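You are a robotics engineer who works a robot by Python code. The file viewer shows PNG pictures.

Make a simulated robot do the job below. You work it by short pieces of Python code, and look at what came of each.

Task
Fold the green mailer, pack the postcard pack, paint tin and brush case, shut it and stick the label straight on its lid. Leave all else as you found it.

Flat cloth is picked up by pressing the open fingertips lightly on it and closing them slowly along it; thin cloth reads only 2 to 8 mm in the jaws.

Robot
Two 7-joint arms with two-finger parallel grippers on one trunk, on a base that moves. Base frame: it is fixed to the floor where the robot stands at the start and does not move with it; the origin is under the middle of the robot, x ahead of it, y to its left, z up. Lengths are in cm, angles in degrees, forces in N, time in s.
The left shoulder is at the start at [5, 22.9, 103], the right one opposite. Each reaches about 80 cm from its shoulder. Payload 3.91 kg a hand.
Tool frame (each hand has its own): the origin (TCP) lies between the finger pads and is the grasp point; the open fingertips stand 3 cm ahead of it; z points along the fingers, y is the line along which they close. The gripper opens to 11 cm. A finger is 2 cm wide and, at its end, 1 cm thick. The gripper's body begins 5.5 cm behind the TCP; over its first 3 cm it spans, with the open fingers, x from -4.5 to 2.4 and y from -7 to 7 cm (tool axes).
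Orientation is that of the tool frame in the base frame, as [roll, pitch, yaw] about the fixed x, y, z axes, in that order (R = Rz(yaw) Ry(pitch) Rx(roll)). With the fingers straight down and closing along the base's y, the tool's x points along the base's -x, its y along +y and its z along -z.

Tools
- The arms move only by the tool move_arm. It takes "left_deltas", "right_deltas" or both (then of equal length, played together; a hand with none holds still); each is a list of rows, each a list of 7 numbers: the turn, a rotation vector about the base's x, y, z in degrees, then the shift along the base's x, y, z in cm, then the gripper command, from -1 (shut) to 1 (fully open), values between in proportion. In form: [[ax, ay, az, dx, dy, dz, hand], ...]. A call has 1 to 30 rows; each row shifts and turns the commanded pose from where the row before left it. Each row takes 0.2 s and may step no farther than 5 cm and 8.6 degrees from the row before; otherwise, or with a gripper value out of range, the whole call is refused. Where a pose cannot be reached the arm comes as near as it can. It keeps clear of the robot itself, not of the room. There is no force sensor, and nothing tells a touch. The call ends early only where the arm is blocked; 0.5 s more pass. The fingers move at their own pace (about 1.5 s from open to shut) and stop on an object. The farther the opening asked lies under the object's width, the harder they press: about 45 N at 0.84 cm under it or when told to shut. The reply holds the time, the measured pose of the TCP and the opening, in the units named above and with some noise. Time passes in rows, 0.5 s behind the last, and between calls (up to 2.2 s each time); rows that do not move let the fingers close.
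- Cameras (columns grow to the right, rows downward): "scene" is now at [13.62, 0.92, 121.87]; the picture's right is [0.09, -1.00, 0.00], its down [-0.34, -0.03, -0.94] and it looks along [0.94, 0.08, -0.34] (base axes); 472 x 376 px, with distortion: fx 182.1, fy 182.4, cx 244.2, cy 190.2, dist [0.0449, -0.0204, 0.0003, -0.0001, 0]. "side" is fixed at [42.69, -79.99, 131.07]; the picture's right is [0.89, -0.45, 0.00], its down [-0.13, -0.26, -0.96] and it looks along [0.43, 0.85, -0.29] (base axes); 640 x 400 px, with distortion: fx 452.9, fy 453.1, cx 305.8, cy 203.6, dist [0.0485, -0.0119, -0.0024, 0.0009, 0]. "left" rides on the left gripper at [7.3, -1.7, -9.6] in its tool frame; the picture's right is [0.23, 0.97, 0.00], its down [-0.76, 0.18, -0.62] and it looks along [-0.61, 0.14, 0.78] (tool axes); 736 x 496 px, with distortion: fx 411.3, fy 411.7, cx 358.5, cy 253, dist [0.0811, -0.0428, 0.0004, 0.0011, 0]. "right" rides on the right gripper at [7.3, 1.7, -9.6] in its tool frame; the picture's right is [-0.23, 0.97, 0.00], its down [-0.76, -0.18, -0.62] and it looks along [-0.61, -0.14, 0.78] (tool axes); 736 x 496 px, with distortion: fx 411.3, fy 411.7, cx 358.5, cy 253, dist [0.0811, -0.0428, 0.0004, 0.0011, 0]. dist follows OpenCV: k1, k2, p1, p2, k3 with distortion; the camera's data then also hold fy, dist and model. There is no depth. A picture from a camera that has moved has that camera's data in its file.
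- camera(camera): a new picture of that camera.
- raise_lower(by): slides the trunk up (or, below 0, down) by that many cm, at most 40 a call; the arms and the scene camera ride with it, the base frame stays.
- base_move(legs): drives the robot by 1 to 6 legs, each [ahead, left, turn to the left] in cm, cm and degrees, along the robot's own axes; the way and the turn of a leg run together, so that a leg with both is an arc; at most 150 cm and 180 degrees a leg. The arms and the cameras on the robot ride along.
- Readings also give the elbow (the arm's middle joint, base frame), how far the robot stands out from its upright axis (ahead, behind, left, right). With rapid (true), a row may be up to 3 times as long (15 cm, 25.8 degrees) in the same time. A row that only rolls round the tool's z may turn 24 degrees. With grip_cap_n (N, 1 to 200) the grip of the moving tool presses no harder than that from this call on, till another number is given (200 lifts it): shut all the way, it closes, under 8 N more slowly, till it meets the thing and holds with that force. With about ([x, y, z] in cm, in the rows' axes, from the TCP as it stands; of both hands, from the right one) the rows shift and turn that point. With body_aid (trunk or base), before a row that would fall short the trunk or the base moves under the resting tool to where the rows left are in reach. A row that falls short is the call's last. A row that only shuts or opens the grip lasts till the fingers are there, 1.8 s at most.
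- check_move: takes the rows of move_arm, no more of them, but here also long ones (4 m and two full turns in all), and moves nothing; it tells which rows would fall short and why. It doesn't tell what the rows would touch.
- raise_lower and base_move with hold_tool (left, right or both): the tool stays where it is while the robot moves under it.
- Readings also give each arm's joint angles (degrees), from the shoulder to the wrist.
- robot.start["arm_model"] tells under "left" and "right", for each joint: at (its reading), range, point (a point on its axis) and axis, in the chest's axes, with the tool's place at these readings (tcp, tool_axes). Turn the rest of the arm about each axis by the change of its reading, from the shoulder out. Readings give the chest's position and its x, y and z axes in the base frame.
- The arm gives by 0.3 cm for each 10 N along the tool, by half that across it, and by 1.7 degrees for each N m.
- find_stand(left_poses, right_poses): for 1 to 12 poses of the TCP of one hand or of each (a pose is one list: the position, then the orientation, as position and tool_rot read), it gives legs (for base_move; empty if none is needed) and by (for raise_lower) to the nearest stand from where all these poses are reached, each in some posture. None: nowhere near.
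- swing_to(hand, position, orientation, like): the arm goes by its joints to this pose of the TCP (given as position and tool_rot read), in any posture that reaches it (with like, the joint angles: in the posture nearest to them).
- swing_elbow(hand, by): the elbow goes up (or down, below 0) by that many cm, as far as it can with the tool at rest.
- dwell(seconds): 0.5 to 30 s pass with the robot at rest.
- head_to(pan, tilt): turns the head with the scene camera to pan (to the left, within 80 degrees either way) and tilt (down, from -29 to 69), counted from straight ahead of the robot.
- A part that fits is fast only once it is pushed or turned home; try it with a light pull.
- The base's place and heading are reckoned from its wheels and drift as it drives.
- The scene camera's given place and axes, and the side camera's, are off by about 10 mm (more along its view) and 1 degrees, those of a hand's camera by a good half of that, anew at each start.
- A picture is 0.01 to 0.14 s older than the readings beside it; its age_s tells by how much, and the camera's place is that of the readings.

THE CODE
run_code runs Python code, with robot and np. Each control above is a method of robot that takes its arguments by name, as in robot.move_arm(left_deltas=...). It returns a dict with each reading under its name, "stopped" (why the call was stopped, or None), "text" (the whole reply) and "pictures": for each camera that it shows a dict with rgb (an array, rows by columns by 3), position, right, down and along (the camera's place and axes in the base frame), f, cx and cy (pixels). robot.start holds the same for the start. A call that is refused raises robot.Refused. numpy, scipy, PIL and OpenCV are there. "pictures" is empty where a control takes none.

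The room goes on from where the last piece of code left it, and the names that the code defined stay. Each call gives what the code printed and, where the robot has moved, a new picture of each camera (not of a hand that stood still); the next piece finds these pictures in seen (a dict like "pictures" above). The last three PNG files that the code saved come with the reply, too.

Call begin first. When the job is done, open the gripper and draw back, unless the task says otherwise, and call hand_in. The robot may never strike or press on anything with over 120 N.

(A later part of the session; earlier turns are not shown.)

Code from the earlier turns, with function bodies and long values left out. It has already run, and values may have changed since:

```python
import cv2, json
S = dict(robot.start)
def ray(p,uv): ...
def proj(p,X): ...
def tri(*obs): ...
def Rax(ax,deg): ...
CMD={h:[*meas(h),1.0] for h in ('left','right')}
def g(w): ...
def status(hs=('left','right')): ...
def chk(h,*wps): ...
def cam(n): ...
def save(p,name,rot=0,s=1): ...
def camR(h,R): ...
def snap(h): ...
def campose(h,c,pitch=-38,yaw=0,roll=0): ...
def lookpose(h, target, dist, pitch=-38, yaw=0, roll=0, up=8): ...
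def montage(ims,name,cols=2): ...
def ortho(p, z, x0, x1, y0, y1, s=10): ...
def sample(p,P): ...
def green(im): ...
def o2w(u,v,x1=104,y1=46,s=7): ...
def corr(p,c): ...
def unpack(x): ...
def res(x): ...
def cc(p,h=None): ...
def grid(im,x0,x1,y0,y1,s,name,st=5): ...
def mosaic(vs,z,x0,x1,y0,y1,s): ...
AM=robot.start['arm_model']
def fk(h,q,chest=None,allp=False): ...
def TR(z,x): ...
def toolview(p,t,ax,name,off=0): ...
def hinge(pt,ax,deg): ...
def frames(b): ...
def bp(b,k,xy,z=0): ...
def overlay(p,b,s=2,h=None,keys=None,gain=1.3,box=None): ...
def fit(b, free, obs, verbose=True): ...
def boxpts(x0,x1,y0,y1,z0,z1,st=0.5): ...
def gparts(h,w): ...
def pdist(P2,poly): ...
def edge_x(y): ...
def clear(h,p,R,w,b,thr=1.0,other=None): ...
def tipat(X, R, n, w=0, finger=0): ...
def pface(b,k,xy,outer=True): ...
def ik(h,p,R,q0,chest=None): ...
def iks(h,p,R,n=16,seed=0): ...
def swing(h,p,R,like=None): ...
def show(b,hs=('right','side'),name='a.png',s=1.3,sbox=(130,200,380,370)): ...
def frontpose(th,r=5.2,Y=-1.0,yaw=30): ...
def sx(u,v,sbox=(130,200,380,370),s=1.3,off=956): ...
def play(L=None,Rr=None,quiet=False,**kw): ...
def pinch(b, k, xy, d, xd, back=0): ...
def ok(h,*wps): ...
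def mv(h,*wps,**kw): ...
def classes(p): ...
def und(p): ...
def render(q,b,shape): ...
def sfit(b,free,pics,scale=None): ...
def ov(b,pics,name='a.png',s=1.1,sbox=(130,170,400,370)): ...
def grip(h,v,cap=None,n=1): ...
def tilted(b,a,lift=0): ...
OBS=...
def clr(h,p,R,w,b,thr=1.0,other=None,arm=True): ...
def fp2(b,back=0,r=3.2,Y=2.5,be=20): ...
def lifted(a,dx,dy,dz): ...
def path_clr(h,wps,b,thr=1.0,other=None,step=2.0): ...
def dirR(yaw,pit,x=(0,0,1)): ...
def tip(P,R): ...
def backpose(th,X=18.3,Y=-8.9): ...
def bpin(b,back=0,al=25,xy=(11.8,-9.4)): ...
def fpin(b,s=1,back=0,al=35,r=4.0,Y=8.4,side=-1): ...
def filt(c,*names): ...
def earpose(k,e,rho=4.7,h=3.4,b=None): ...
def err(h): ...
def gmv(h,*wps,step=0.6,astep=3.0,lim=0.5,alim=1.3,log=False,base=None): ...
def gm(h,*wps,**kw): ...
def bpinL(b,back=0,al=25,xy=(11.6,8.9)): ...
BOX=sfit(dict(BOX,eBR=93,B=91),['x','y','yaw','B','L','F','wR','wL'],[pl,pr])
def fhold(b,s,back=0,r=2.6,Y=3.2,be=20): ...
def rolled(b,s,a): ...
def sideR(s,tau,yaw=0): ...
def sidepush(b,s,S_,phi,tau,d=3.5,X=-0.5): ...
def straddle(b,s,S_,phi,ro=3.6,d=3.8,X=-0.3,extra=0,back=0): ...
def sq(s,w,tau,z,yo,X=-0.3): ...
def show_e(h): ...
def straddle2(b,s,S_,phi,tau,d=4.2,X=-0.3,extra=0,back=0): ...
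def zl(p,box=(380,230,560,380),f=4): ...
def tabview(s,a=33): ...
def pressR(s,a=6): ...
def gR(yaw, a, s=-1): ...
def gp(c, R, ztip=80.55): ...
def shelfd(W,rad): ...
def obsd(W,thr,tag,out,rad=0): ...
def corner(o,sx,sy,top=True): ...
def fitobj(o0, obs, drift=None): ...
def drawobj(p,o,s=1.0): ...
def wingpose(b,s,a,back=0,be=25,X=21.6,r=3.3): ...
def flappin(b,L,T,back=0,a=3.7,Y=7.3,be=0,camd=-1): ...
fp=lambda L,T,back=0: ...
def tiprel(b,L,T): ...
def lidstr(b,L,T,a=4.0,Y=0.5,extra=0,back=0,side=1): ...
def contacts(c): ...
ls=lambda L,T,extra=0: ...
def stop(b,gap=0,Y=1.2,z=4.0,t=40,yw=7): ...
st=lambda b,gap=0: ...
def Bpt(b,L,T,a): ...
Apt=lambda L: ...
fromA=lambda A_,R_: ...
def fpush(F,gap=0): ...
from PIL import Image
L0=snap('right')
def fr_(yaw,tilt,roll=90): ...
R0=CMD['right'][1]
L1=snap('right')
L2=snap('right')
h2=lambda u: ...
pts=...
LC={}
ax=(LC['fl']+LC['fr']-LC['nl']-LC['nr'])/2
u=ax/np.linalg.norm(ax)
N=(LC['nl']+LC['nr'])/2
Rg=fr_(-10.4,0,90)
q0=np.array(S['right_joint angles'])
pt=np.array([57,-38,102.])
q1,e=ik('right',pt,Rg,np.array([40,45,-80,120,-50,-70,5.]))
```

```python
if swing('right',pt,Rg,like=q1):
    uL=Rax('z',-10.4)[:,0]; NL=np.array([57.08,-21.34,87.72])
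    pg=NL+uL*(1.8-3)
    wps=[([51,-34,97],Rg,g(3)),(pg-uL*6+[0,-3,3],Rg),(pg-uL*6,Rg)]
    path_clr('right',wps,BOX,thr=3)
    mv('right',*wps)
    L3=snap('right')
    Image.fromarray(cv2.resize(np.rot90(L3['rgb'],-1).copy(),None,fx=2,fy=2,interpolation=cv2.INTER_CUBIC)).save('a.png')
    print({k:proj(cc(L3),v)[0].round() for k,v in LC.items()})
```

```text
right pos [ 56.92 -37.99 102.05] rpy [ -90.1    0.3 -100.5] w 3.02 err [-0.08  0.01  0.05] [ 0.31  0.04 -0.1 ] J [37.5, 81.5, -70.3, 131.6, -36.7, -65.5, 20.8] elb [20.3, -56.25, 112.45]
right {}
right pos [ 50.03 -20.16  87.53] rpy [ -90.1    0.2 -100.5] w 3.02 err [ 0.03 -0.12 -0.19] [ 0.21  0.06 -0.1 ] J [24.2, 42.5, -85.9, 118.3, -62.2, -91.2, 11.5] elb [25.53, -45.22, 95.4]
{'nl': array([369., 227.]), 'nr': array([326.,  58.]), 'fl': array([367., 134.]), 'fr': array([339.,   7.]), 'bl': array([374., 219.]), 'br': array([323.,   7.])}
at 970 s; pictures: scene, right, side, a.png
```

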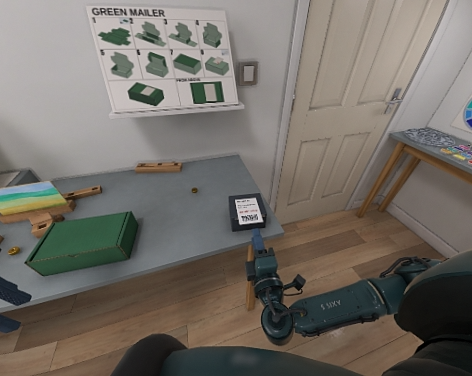

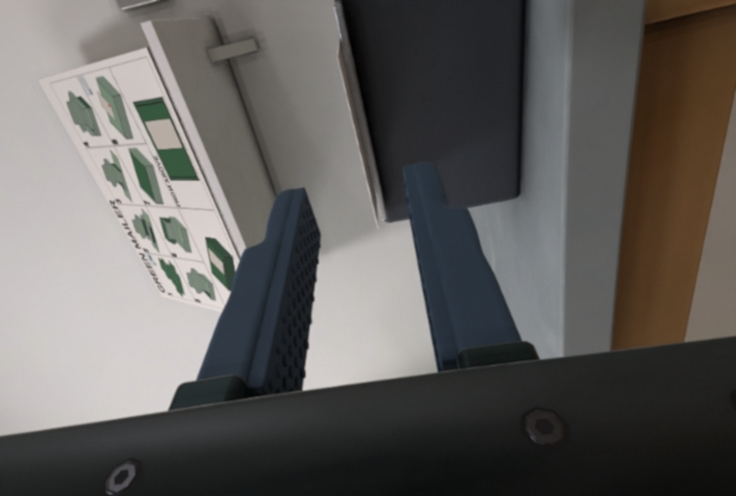

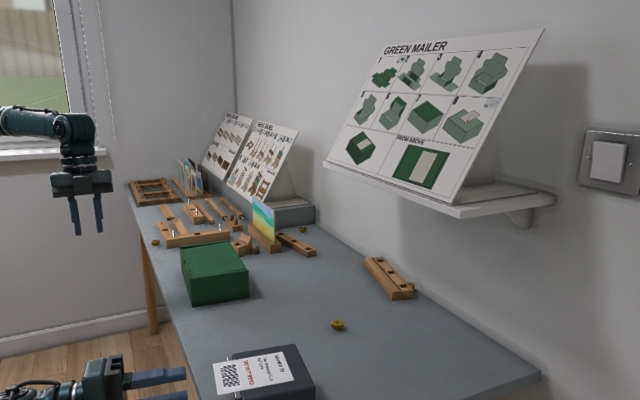

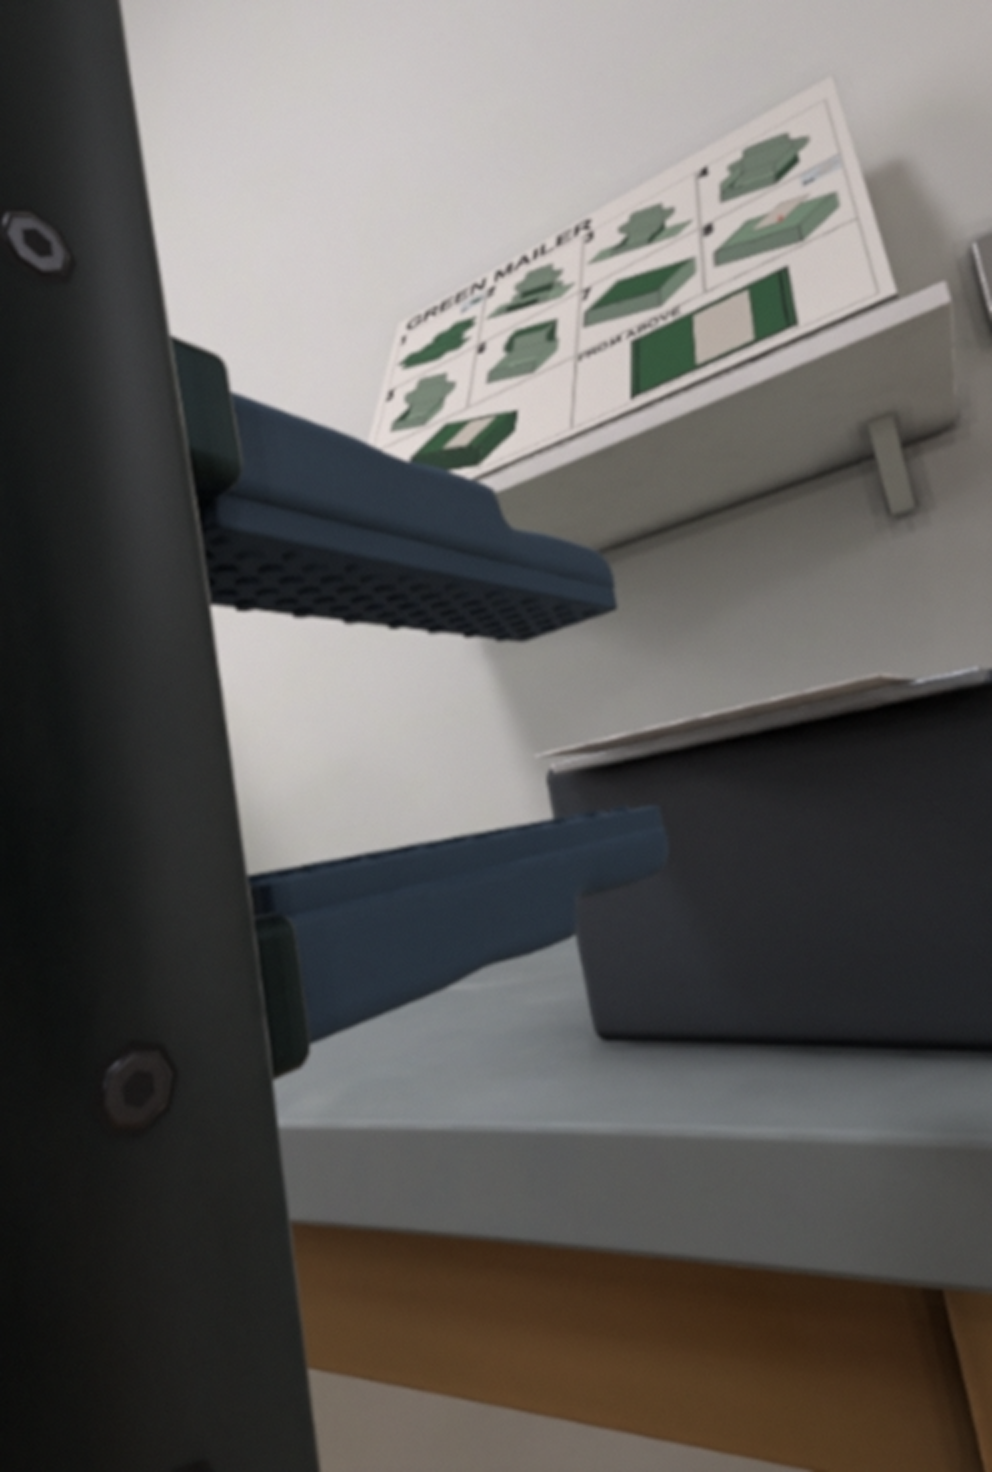

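```python
def onplane(p,uv,X,n):
    o,d=ray(p,uv); return o+d*((np.array(X)-o)@n)/(d@n)
def totool(p,X): return (np.array(X)-p['tp'])@p['tR']
for k,uv in(('nl',(378,228)),('nr',(338,55))):
    X=onplane(cc(L3),uv,NL,uL); print(k,X.round(2),totool(L3,X).round(2))
gm('right',(pg-uL*2.5+[0,0,-0.25],Rg),step=1.5)
L4=snap('right'); status(['right'])
im=zl(L4,(260,30,480,300),5).copy()
q=cc(L4)
w=S['right_grip_width']
for y in(-w/2,w/2):
    for x in(-1.05,1.05):
        u=(proj(q,L4['tp']+L4['tR']@[x,y,3])[0]-[260,30]+.5)*5; cv2.circle(im,tuple(u.astype(int)),4,(255,0,0),1)
for k in('nl','nr'):
    u=(proj(q,LC[k])[0]-[260,30]+.5)*5; cv2.circle(im,tuple(u.astype(int)),4,(0,255,0),1)
Image.fromarray(im).save('a.png')
```

```text
nl [ 57.79 -17.45  87.33] [-4.08  0.2   7.14]
nr [ 56.39 -25.08  87.29] [3.68 0.22 7.15]
guarded ok, max dev [0.19 0.32]
right pos [ 53.28 -20.72  87.4 ] rpy [ -90.     0.3 -100.5] w 3.02 err [-0.16 -0.05 -0.07] [ 0.3  -0.05 -0.1 ] J [26.6, 42.3, -83.2, 114.5, -58.7, -86.9, 12.9] elb [26.91, -45.27, 95.73]
at 972 s; pictures: scene, right, side, a.png
```

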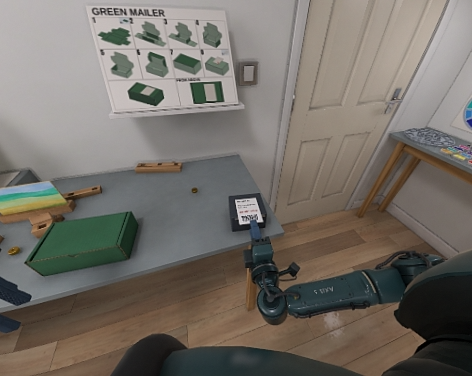

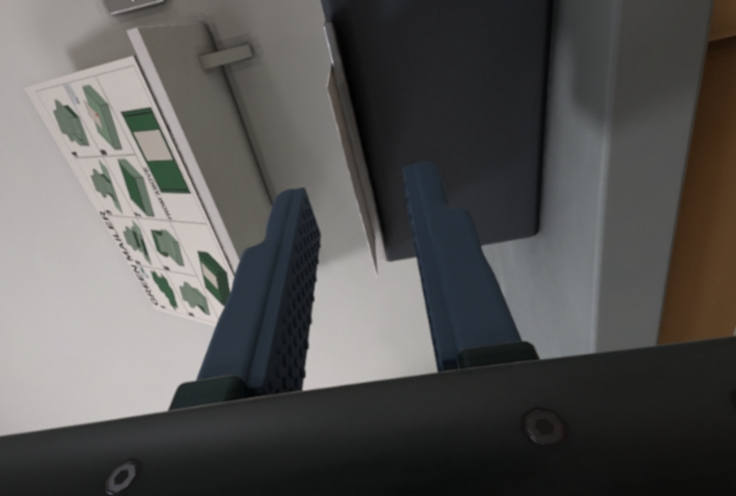

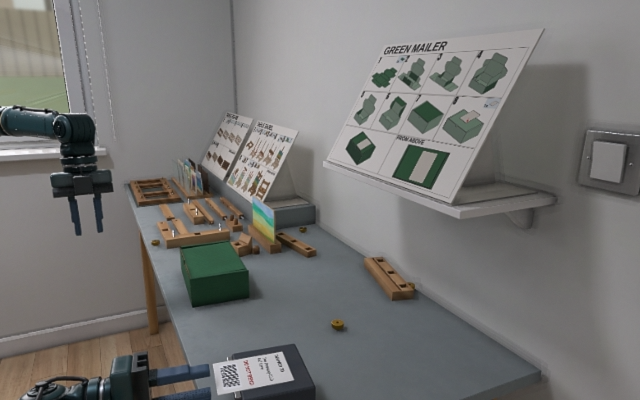

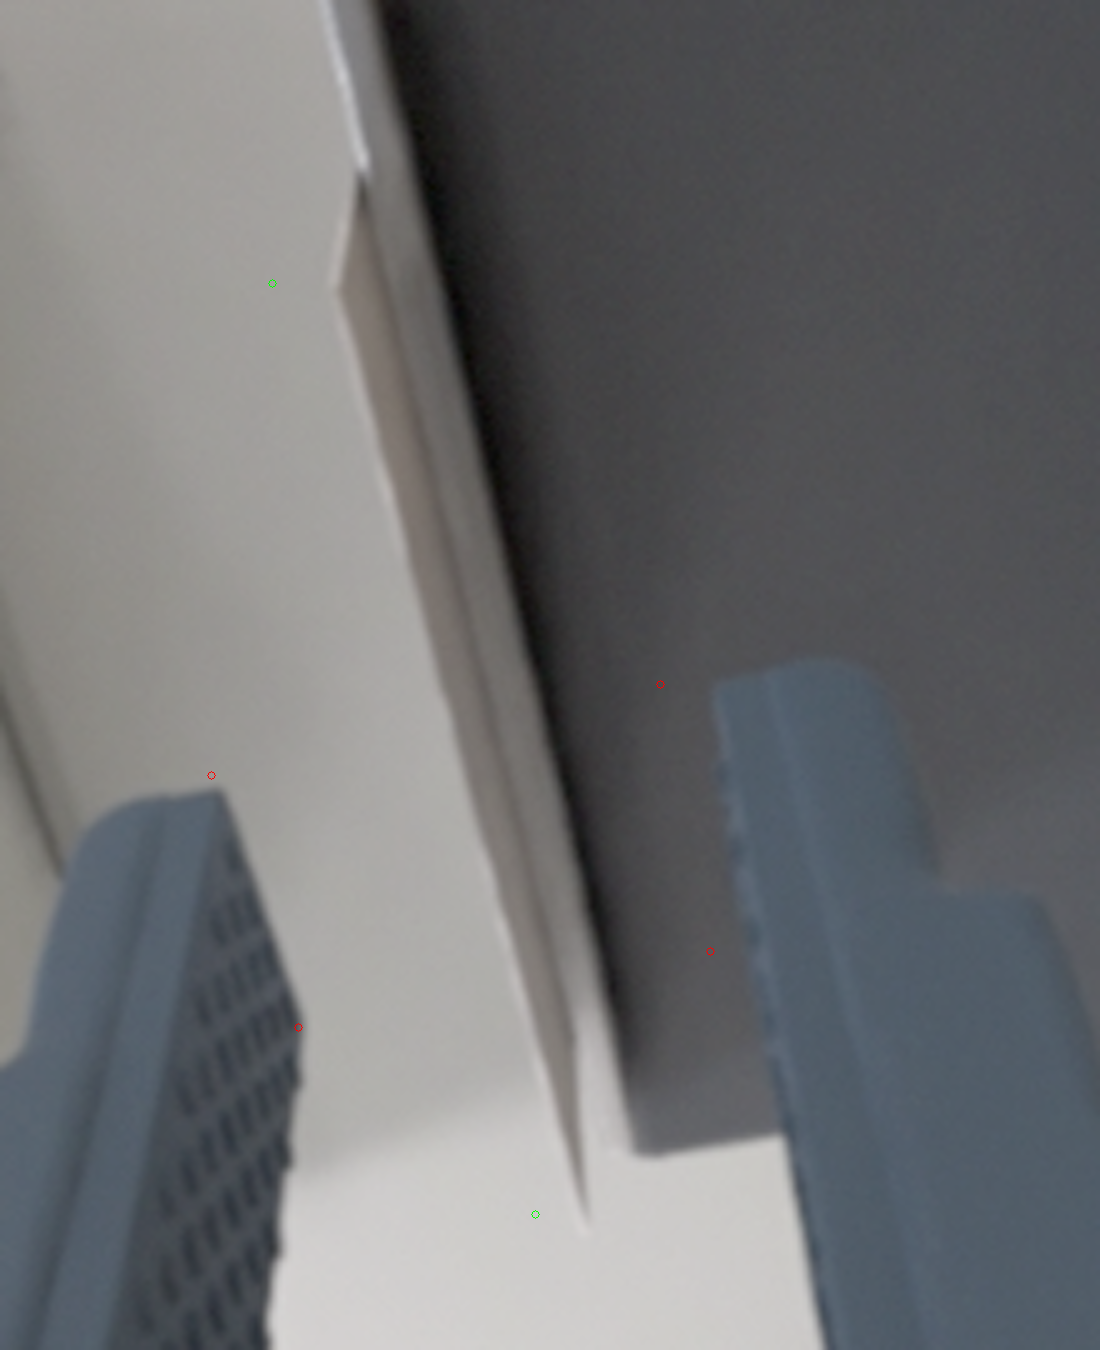

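```python
gm('right',(CMD['right'][0]+uL*2.5,Rg,g(2)),step=0.9)
L5=snap('right'); status(['right'])
Image.fromarray(zl(L5,(260,30,480,330),4)).save('a.png')
grip('right',g(0.8),cap=25)
L6=snap('right')
Image.fromarray(zl(L6,(260,30,480,330),4)).save('b.png')
```

```text
guarded ok, max dev [0.22 0.32]
right pos [ 55.73 -21.19  87.4 ] rpy [ -90.     0.3 -100.5] w 1.98 err [-0.17 -0.07 -0.07] [ 0.3  -0.05 -0.1 ] J [29.4, 42.1, -82.5, 111.6, -55.9, -84.3, 14.1] elb [27.86, -45.07, 96.09]
right width 1.0
at 975 s; pictures: scene, right, side, a.png, b.png
```

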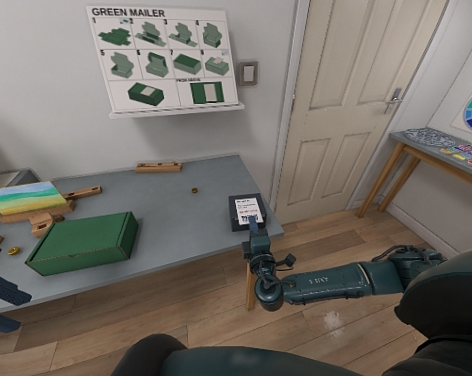

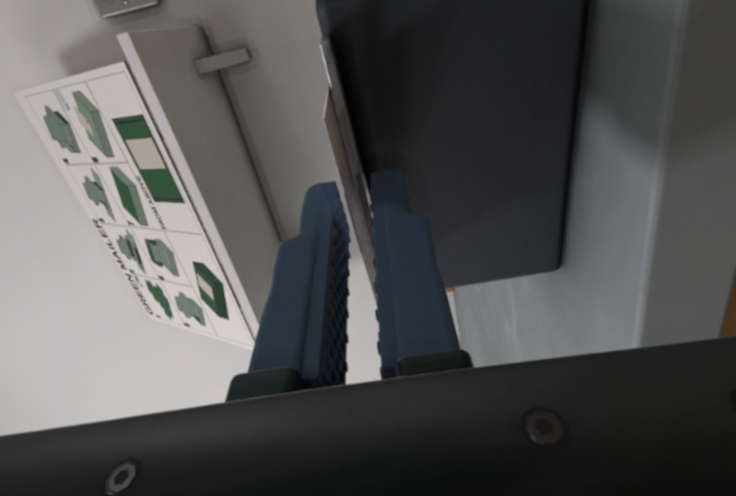

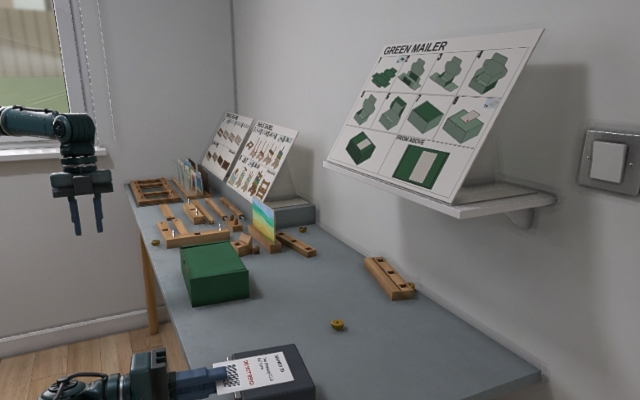

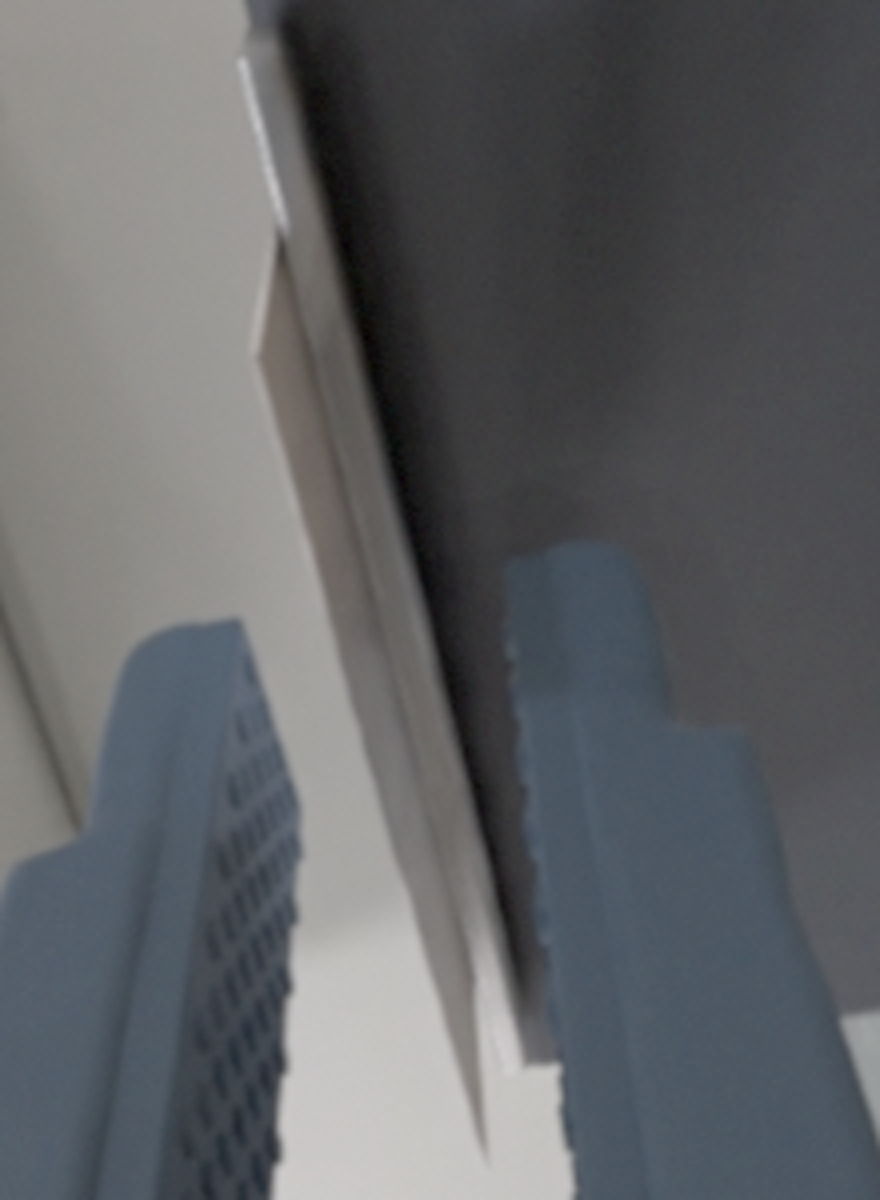

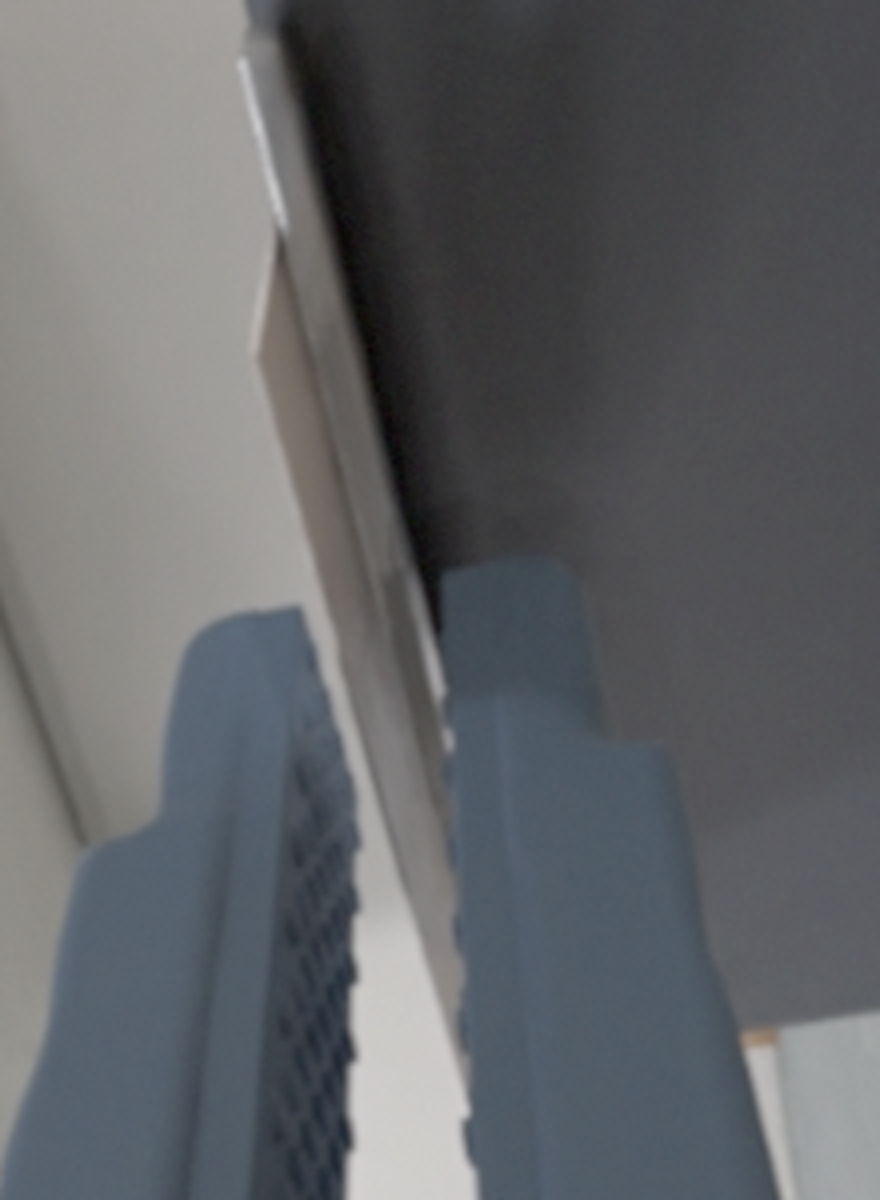

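```python
grip('right',-1,cap=25,n=2); status(['right'])
L7=snap('right'); s7=snap('side')
p0=CMD['right'][0].copy()
gm('right',(p0+[0,0,0.8]-uL*0.2,Rax('z',-10.4)@Rax('y',2)@Rax('z',10.4)@Rg),step=0.3,log=True)
L8=snap('right'); s8=snap('side'); status(['right'])
Image.fromarray(np.hstack([zl(L7,(260,0,480,330),4),zl(L8,(260,0,480,330),4)])).save('a.png')
Image.fromarray(np.vstack([zl(s7,(150,330,340,400),6),zl(s8,(150,330,340,400),6)])).save('b.png')
```

```text
right width 0.0
right pos [ 55.78 -21.2   87.44] rpy [ -89.9    0.  -100.5] w 0.0 err [-0.12 -0.08 -0.03] [-0.02 -0.1  -0.1 ] J [29.5, 42.1, -82.5, 111.7, -56.0, -84.3, 14.0] elb [27.86, -45.07, 96.09]
0 [ 55.83 -21.11  87.74] [-0.08  0.01 -0.07] [ 0.18 -0.1  -0.1 ]
1 [ 55.77 -21.1   88.  ] [-0.06  0.02 -0.08] [-0.22 -0.09 -0.2 ]
2 [ 55.7  -21.09  88.27] [ 0.02 -0.    0.03] [-0.1   0.02 -0.1 ]
guarded ok, max dev [0.11 0.31]
right pos [ 55.72 -21.09  88.3 ] rpy [ -92.    -0.1 -100.5] w 0.0 err [ 0.02 -0.    0.03] [-0.1   0.02 -0.1 ] J [29.8, 42.7, -81.7, 114.3, -53.0, -84.4, 11.4] elb [27.73, -45.27, 96.39]
at 977 s; pictures: scene, right, side, a.png, b.png
```

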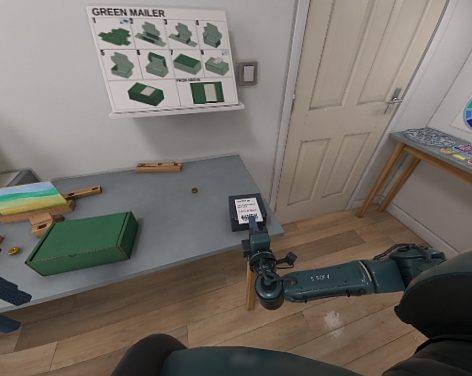

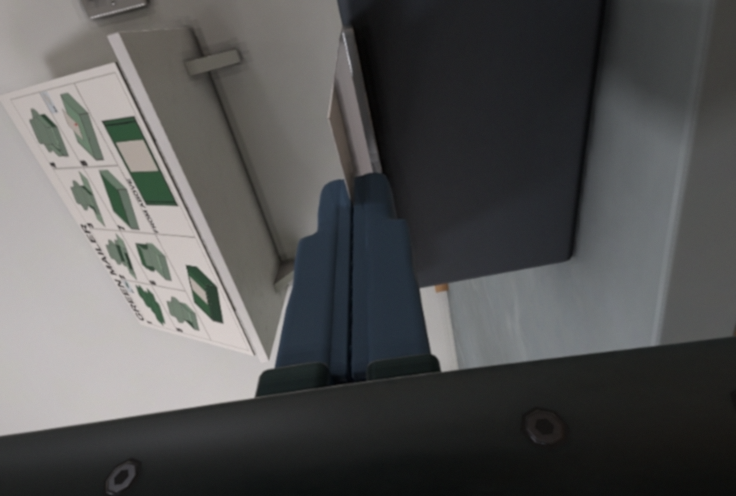

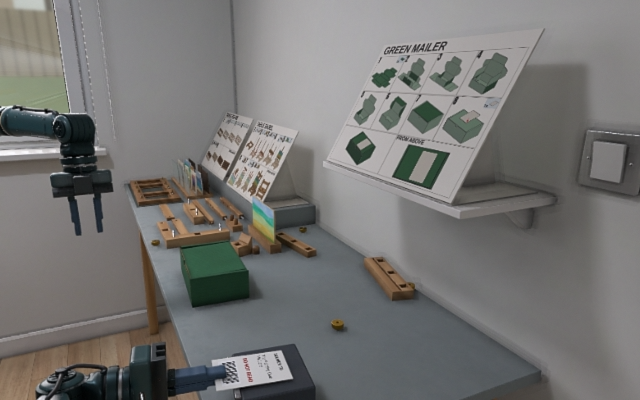

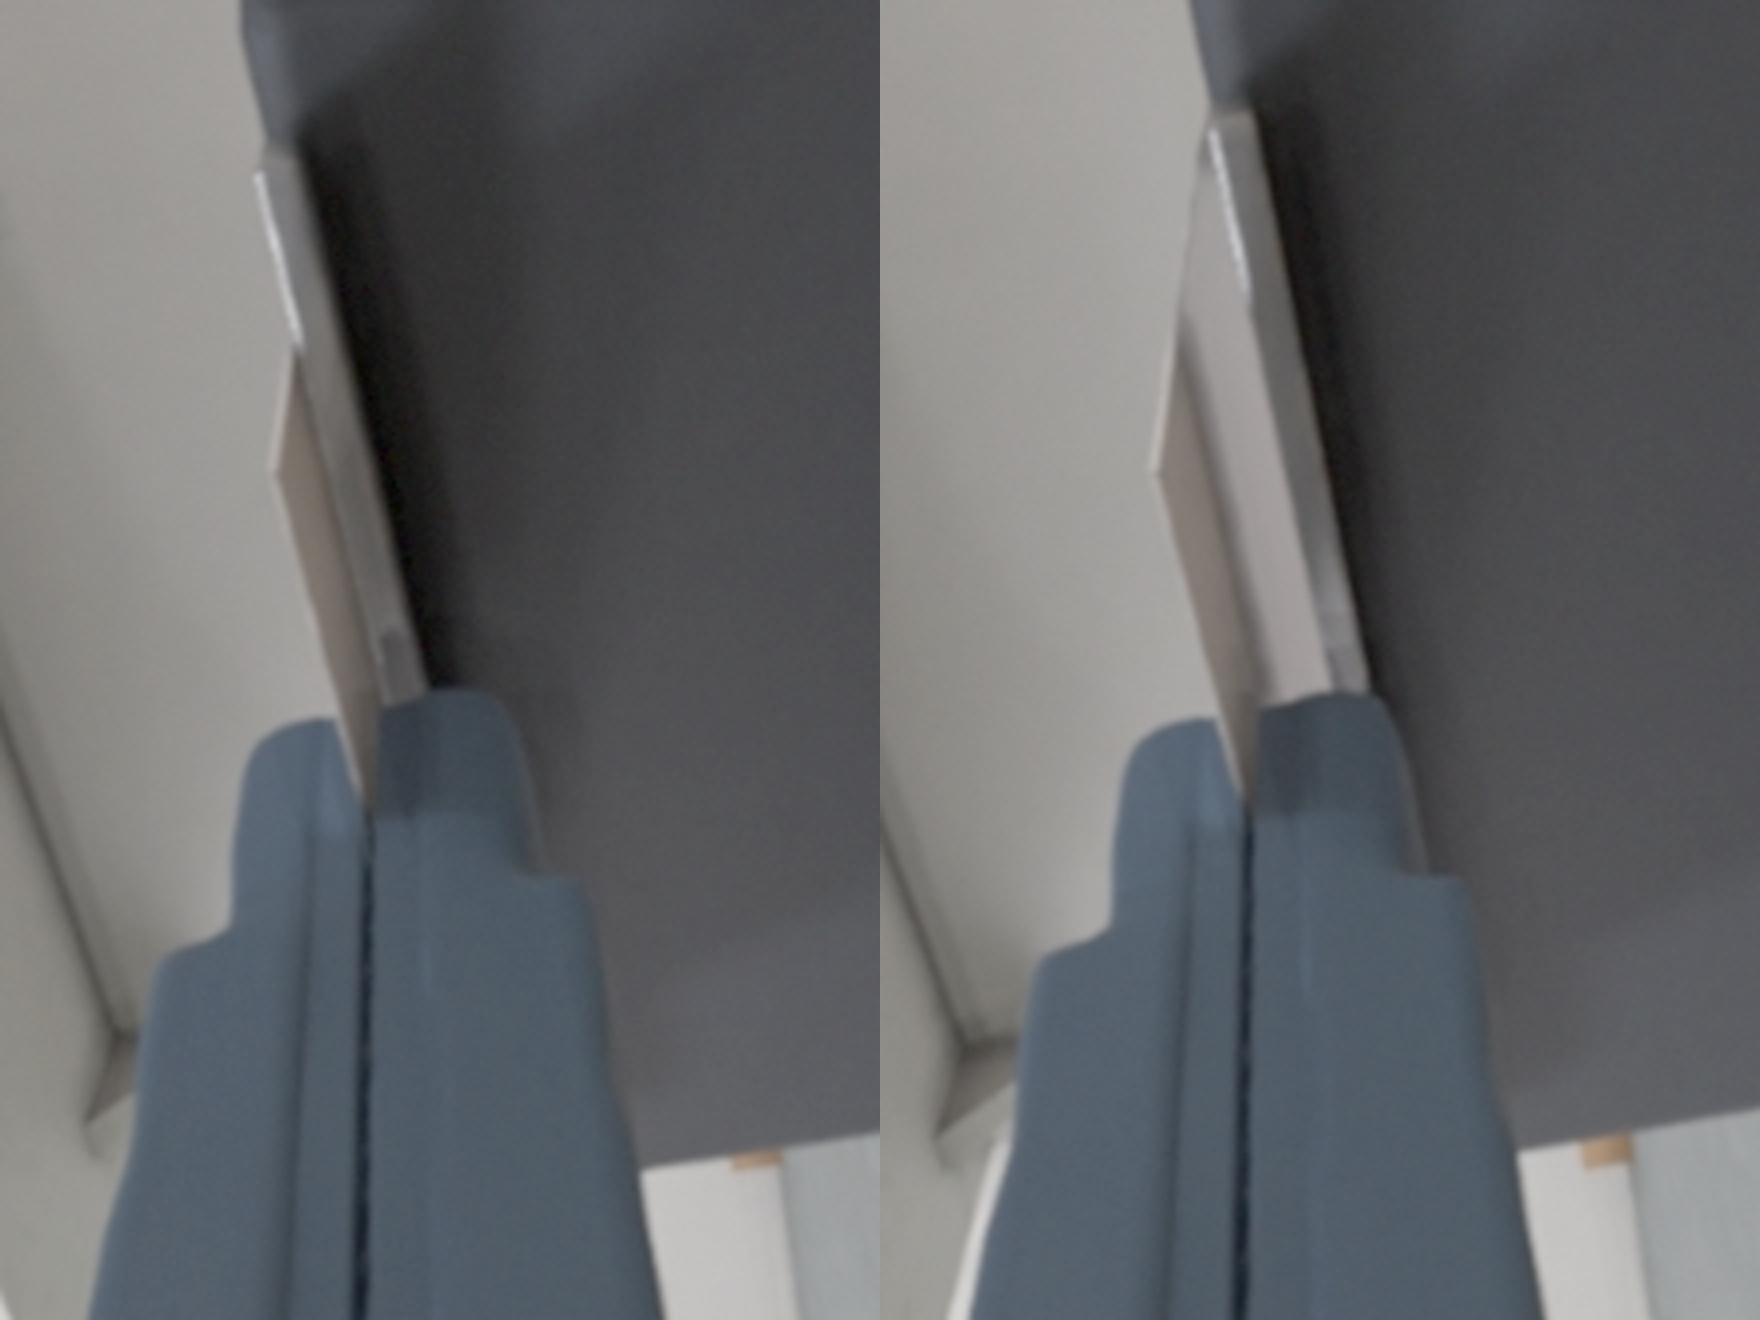

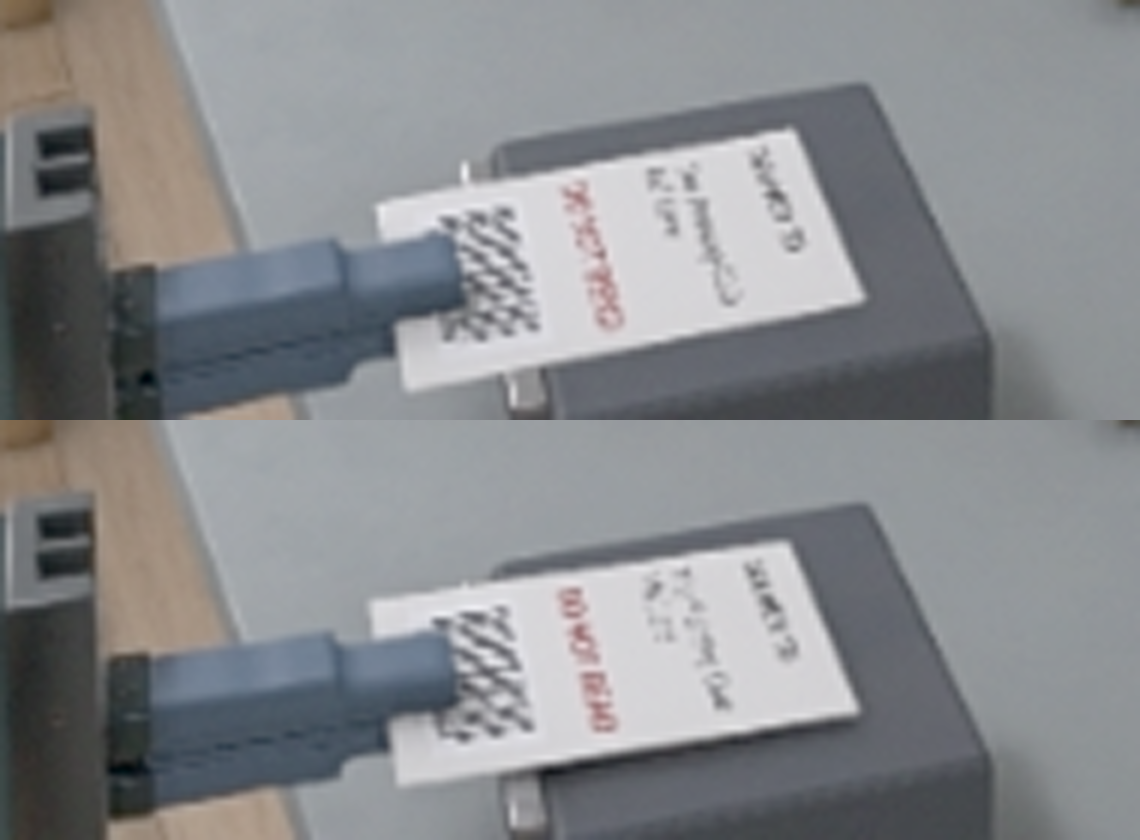

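```python
gm('right',(CMD['right'][0]+[0,0,2.5],None),step=0.9)
mv('right',(CMD['right'][0]+[0,0,7],None),step=2)
L9=snap('right'); s9=snap('side')
Image.fromarray(zl(L9,(260,0,480,330),4)).save('a.png')
Image.fromarray(zl(s9,(150,270,340,400),6)).save('b.png')
```

```text
guarded ok, max dev [0.14 0.22]
right pos [ 55.62 -20.98  97.77] rpy [ -92.    -0.1 -100.5] w 0.0 err [-0.08  0.11  0.  ] [-0.1   0.02 -0.1 ] J [35.4, 45.8, -76.0, 129.4, -43.1, -88.6, -2.0] elb [29.31, -46.57, 98.92]
at 980 s; pictures: scene, right, side, a.png, b.png
```

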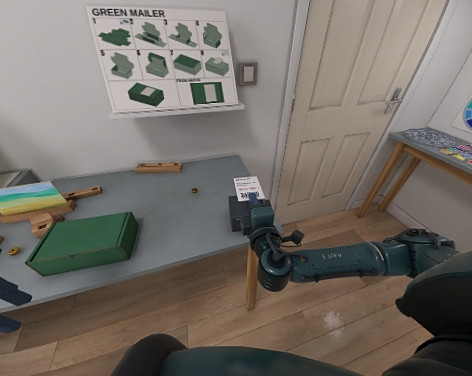

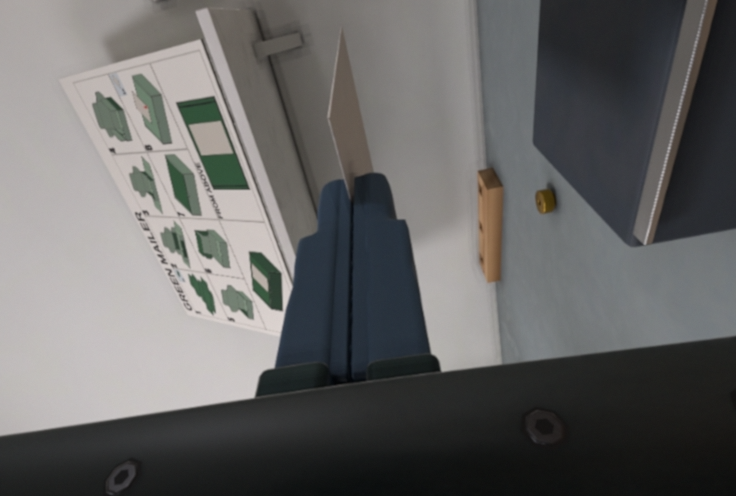

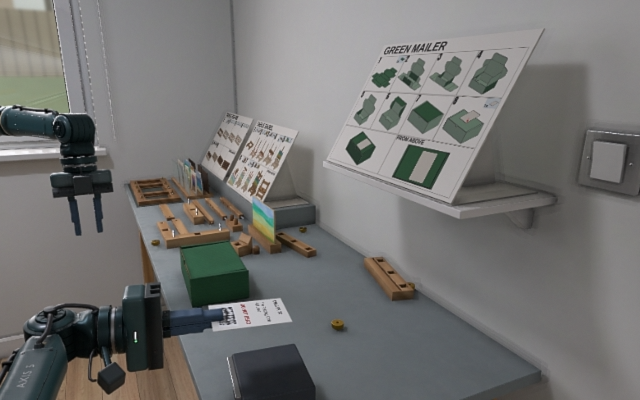

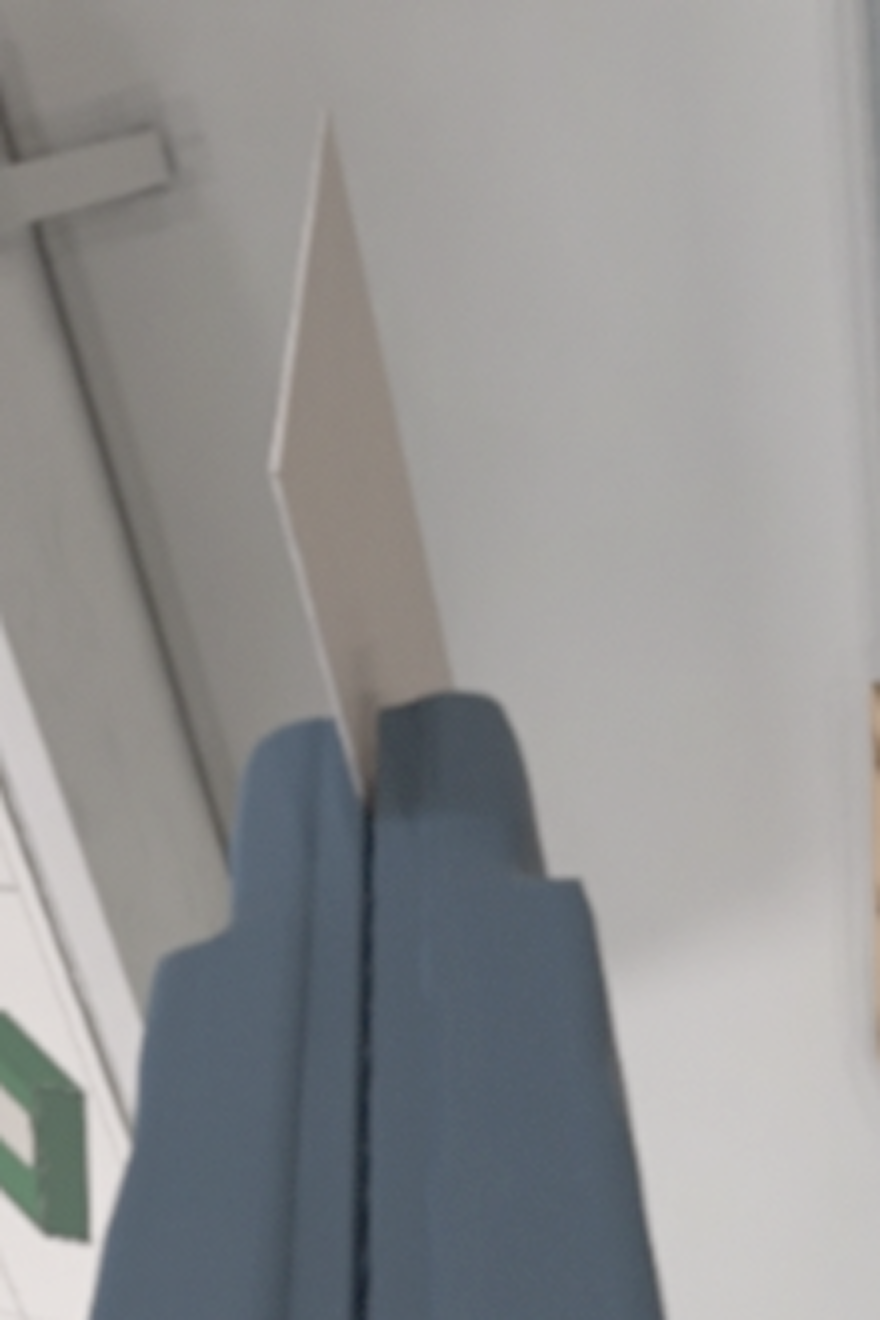

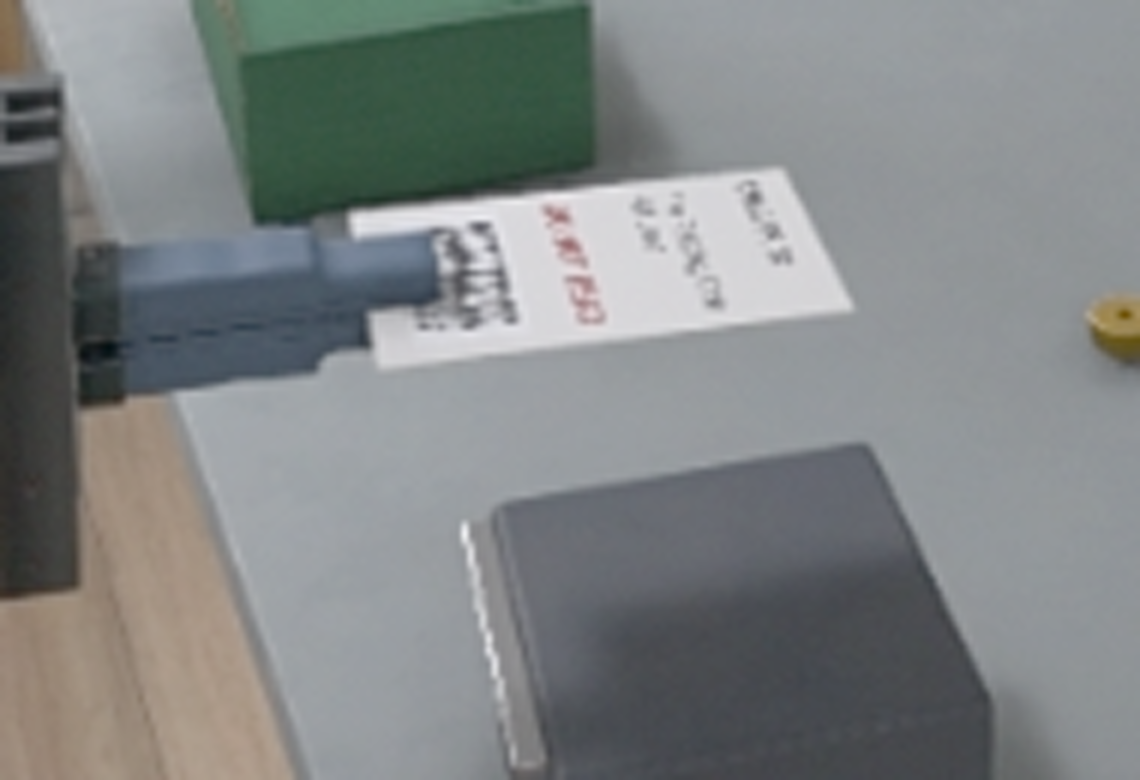

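```python
Rv=fr_(-25,0,90)
wps=[([62,-26,104],Rg),([70,-33,116],Rv)]
mv('right',*wps,step=2.5,astep=4)
C1=snap('right')
im=np.rot90(C1['rgb'],-1).copy()
Image.fromarray(cv2.resize(im,None,fx=2.4,fy=2.4,interpolation=cv2.INTER_CUBIC)).save('a.png')
```

```text
right pos [ 70.04 -32.86 115.97] rpy [ -90.3   -0.1 -115. ] w 0.0 err [ 0.04  0.14 -0.03] [ 0.04  0.31 -0.  ] J [62.0, 49.1, -57.8, 112.8, -10.6, -82.1, -16.3] elb [35.16, -47.98, 108.18]
at 983 s; pictures: scene, right, side, a.png
```

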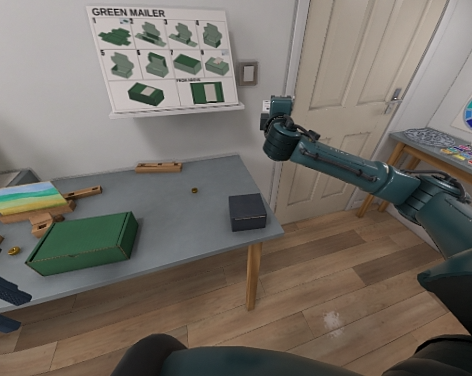

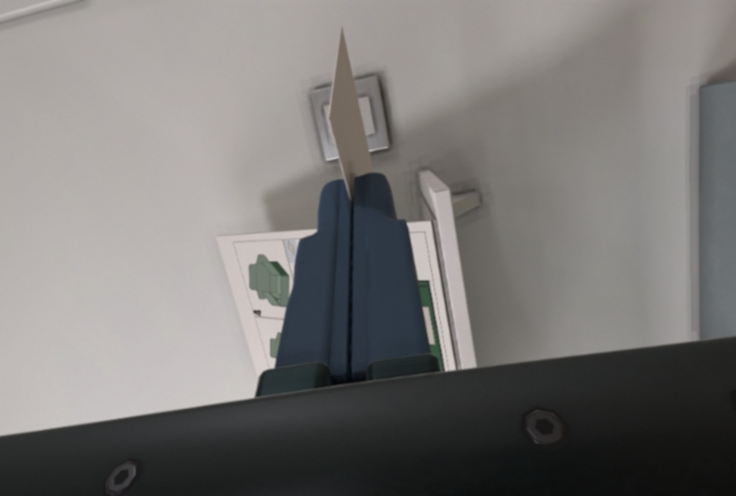

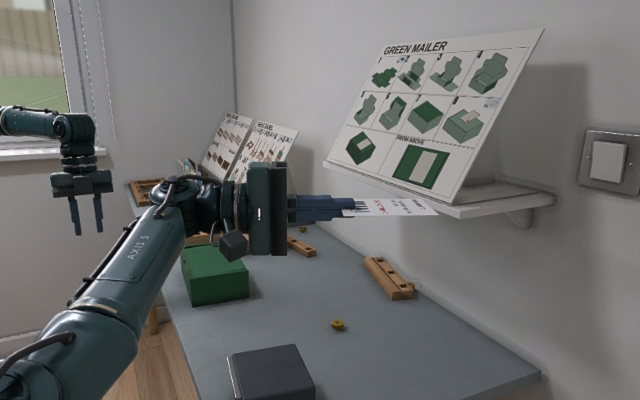

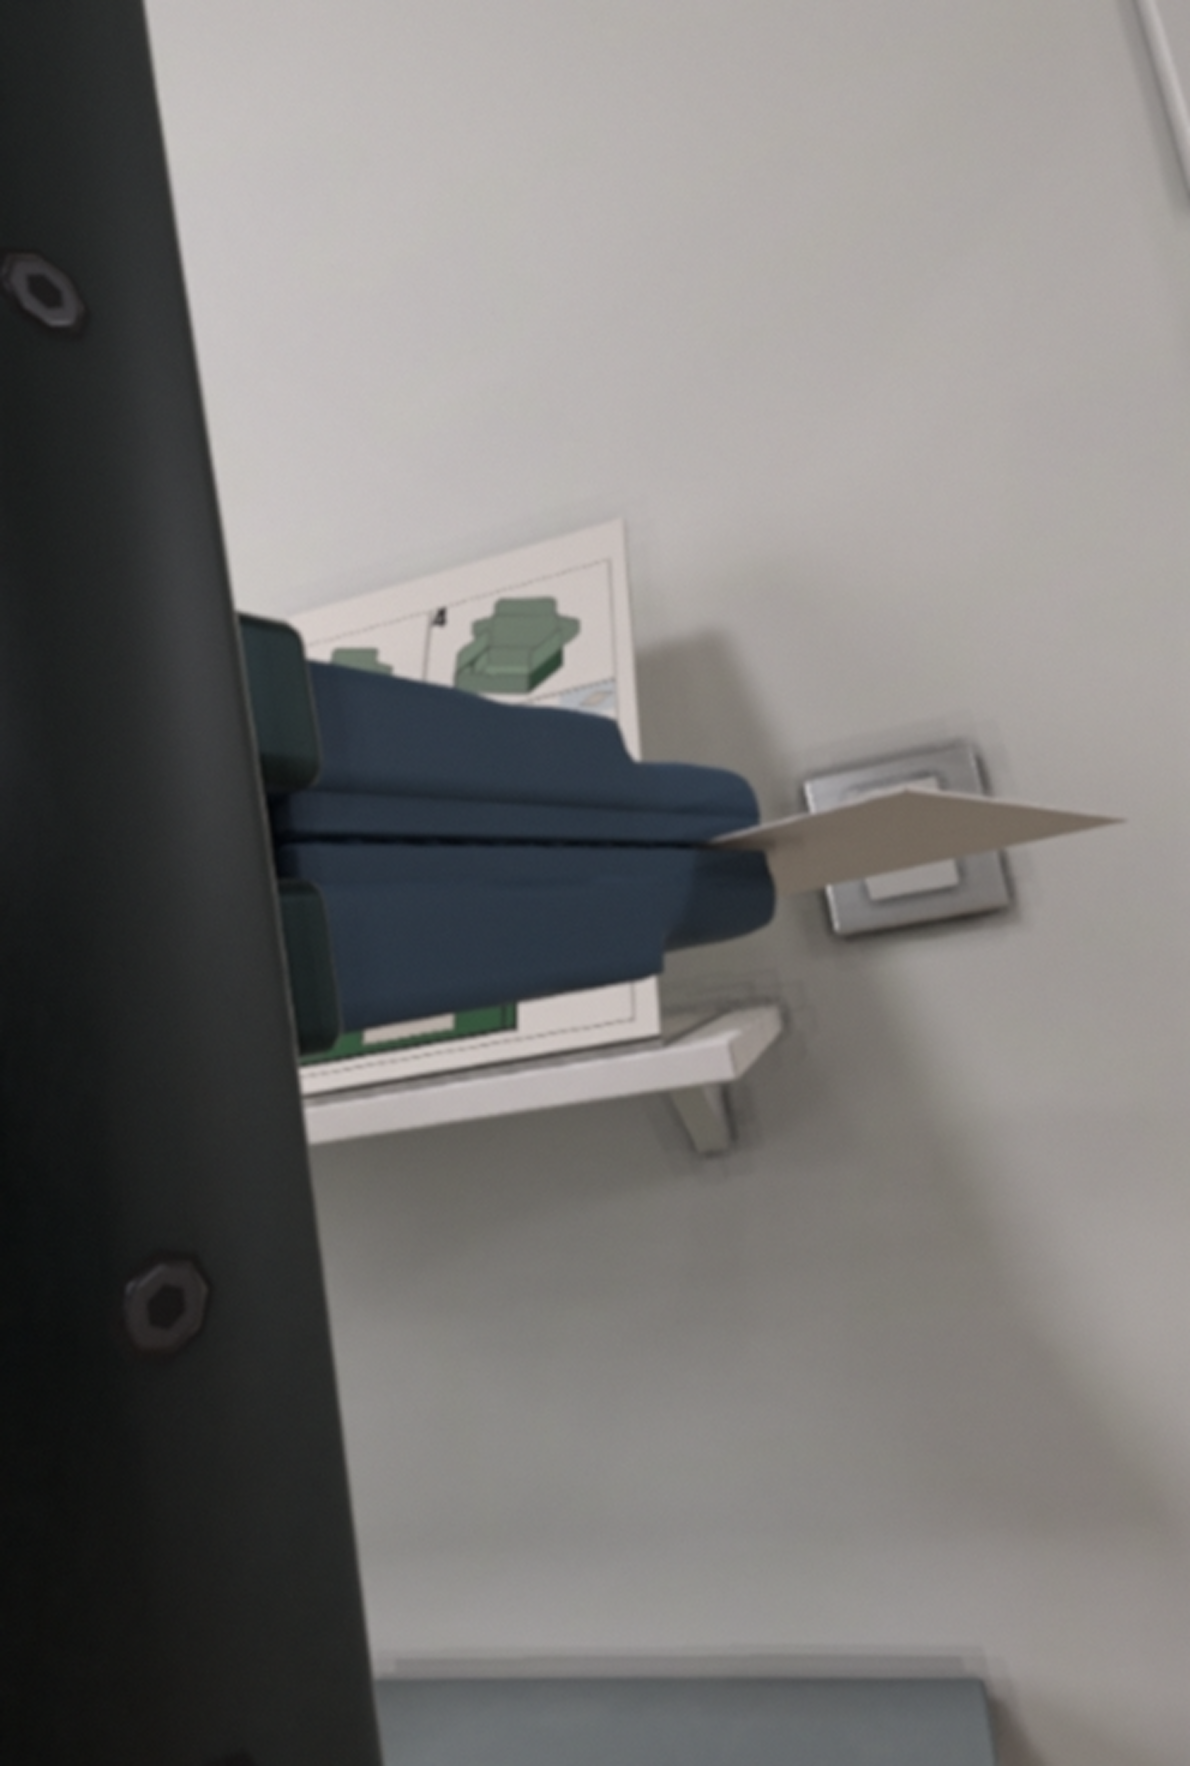

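```python
mv('right',([74,-9,130],fr_(-20,0,90)),step=2.5,astep=4)
C2=snap('right')
im=np.rot90(C2['rgb'],-1).copy()
Image.fromarray(cv2.resize(im,None,fx=2.4,fy=2.4,interpolation=cv2.INTER_CUBIC)).save('a.png')
```

```text
right pos [ 73.8   -9.03 129.95] rpy [ -90.    0. -110.] w 0.0 err [-0.2  -0.03 -0.05] [-0. -0. -0.] J [86.4, 6.7, -61.3, 83.3, -9.4, -93.4, -27.7] elb [46.74, -27.85, 116.3]
at 986 s; pictures: scene, right, side, a.png
```

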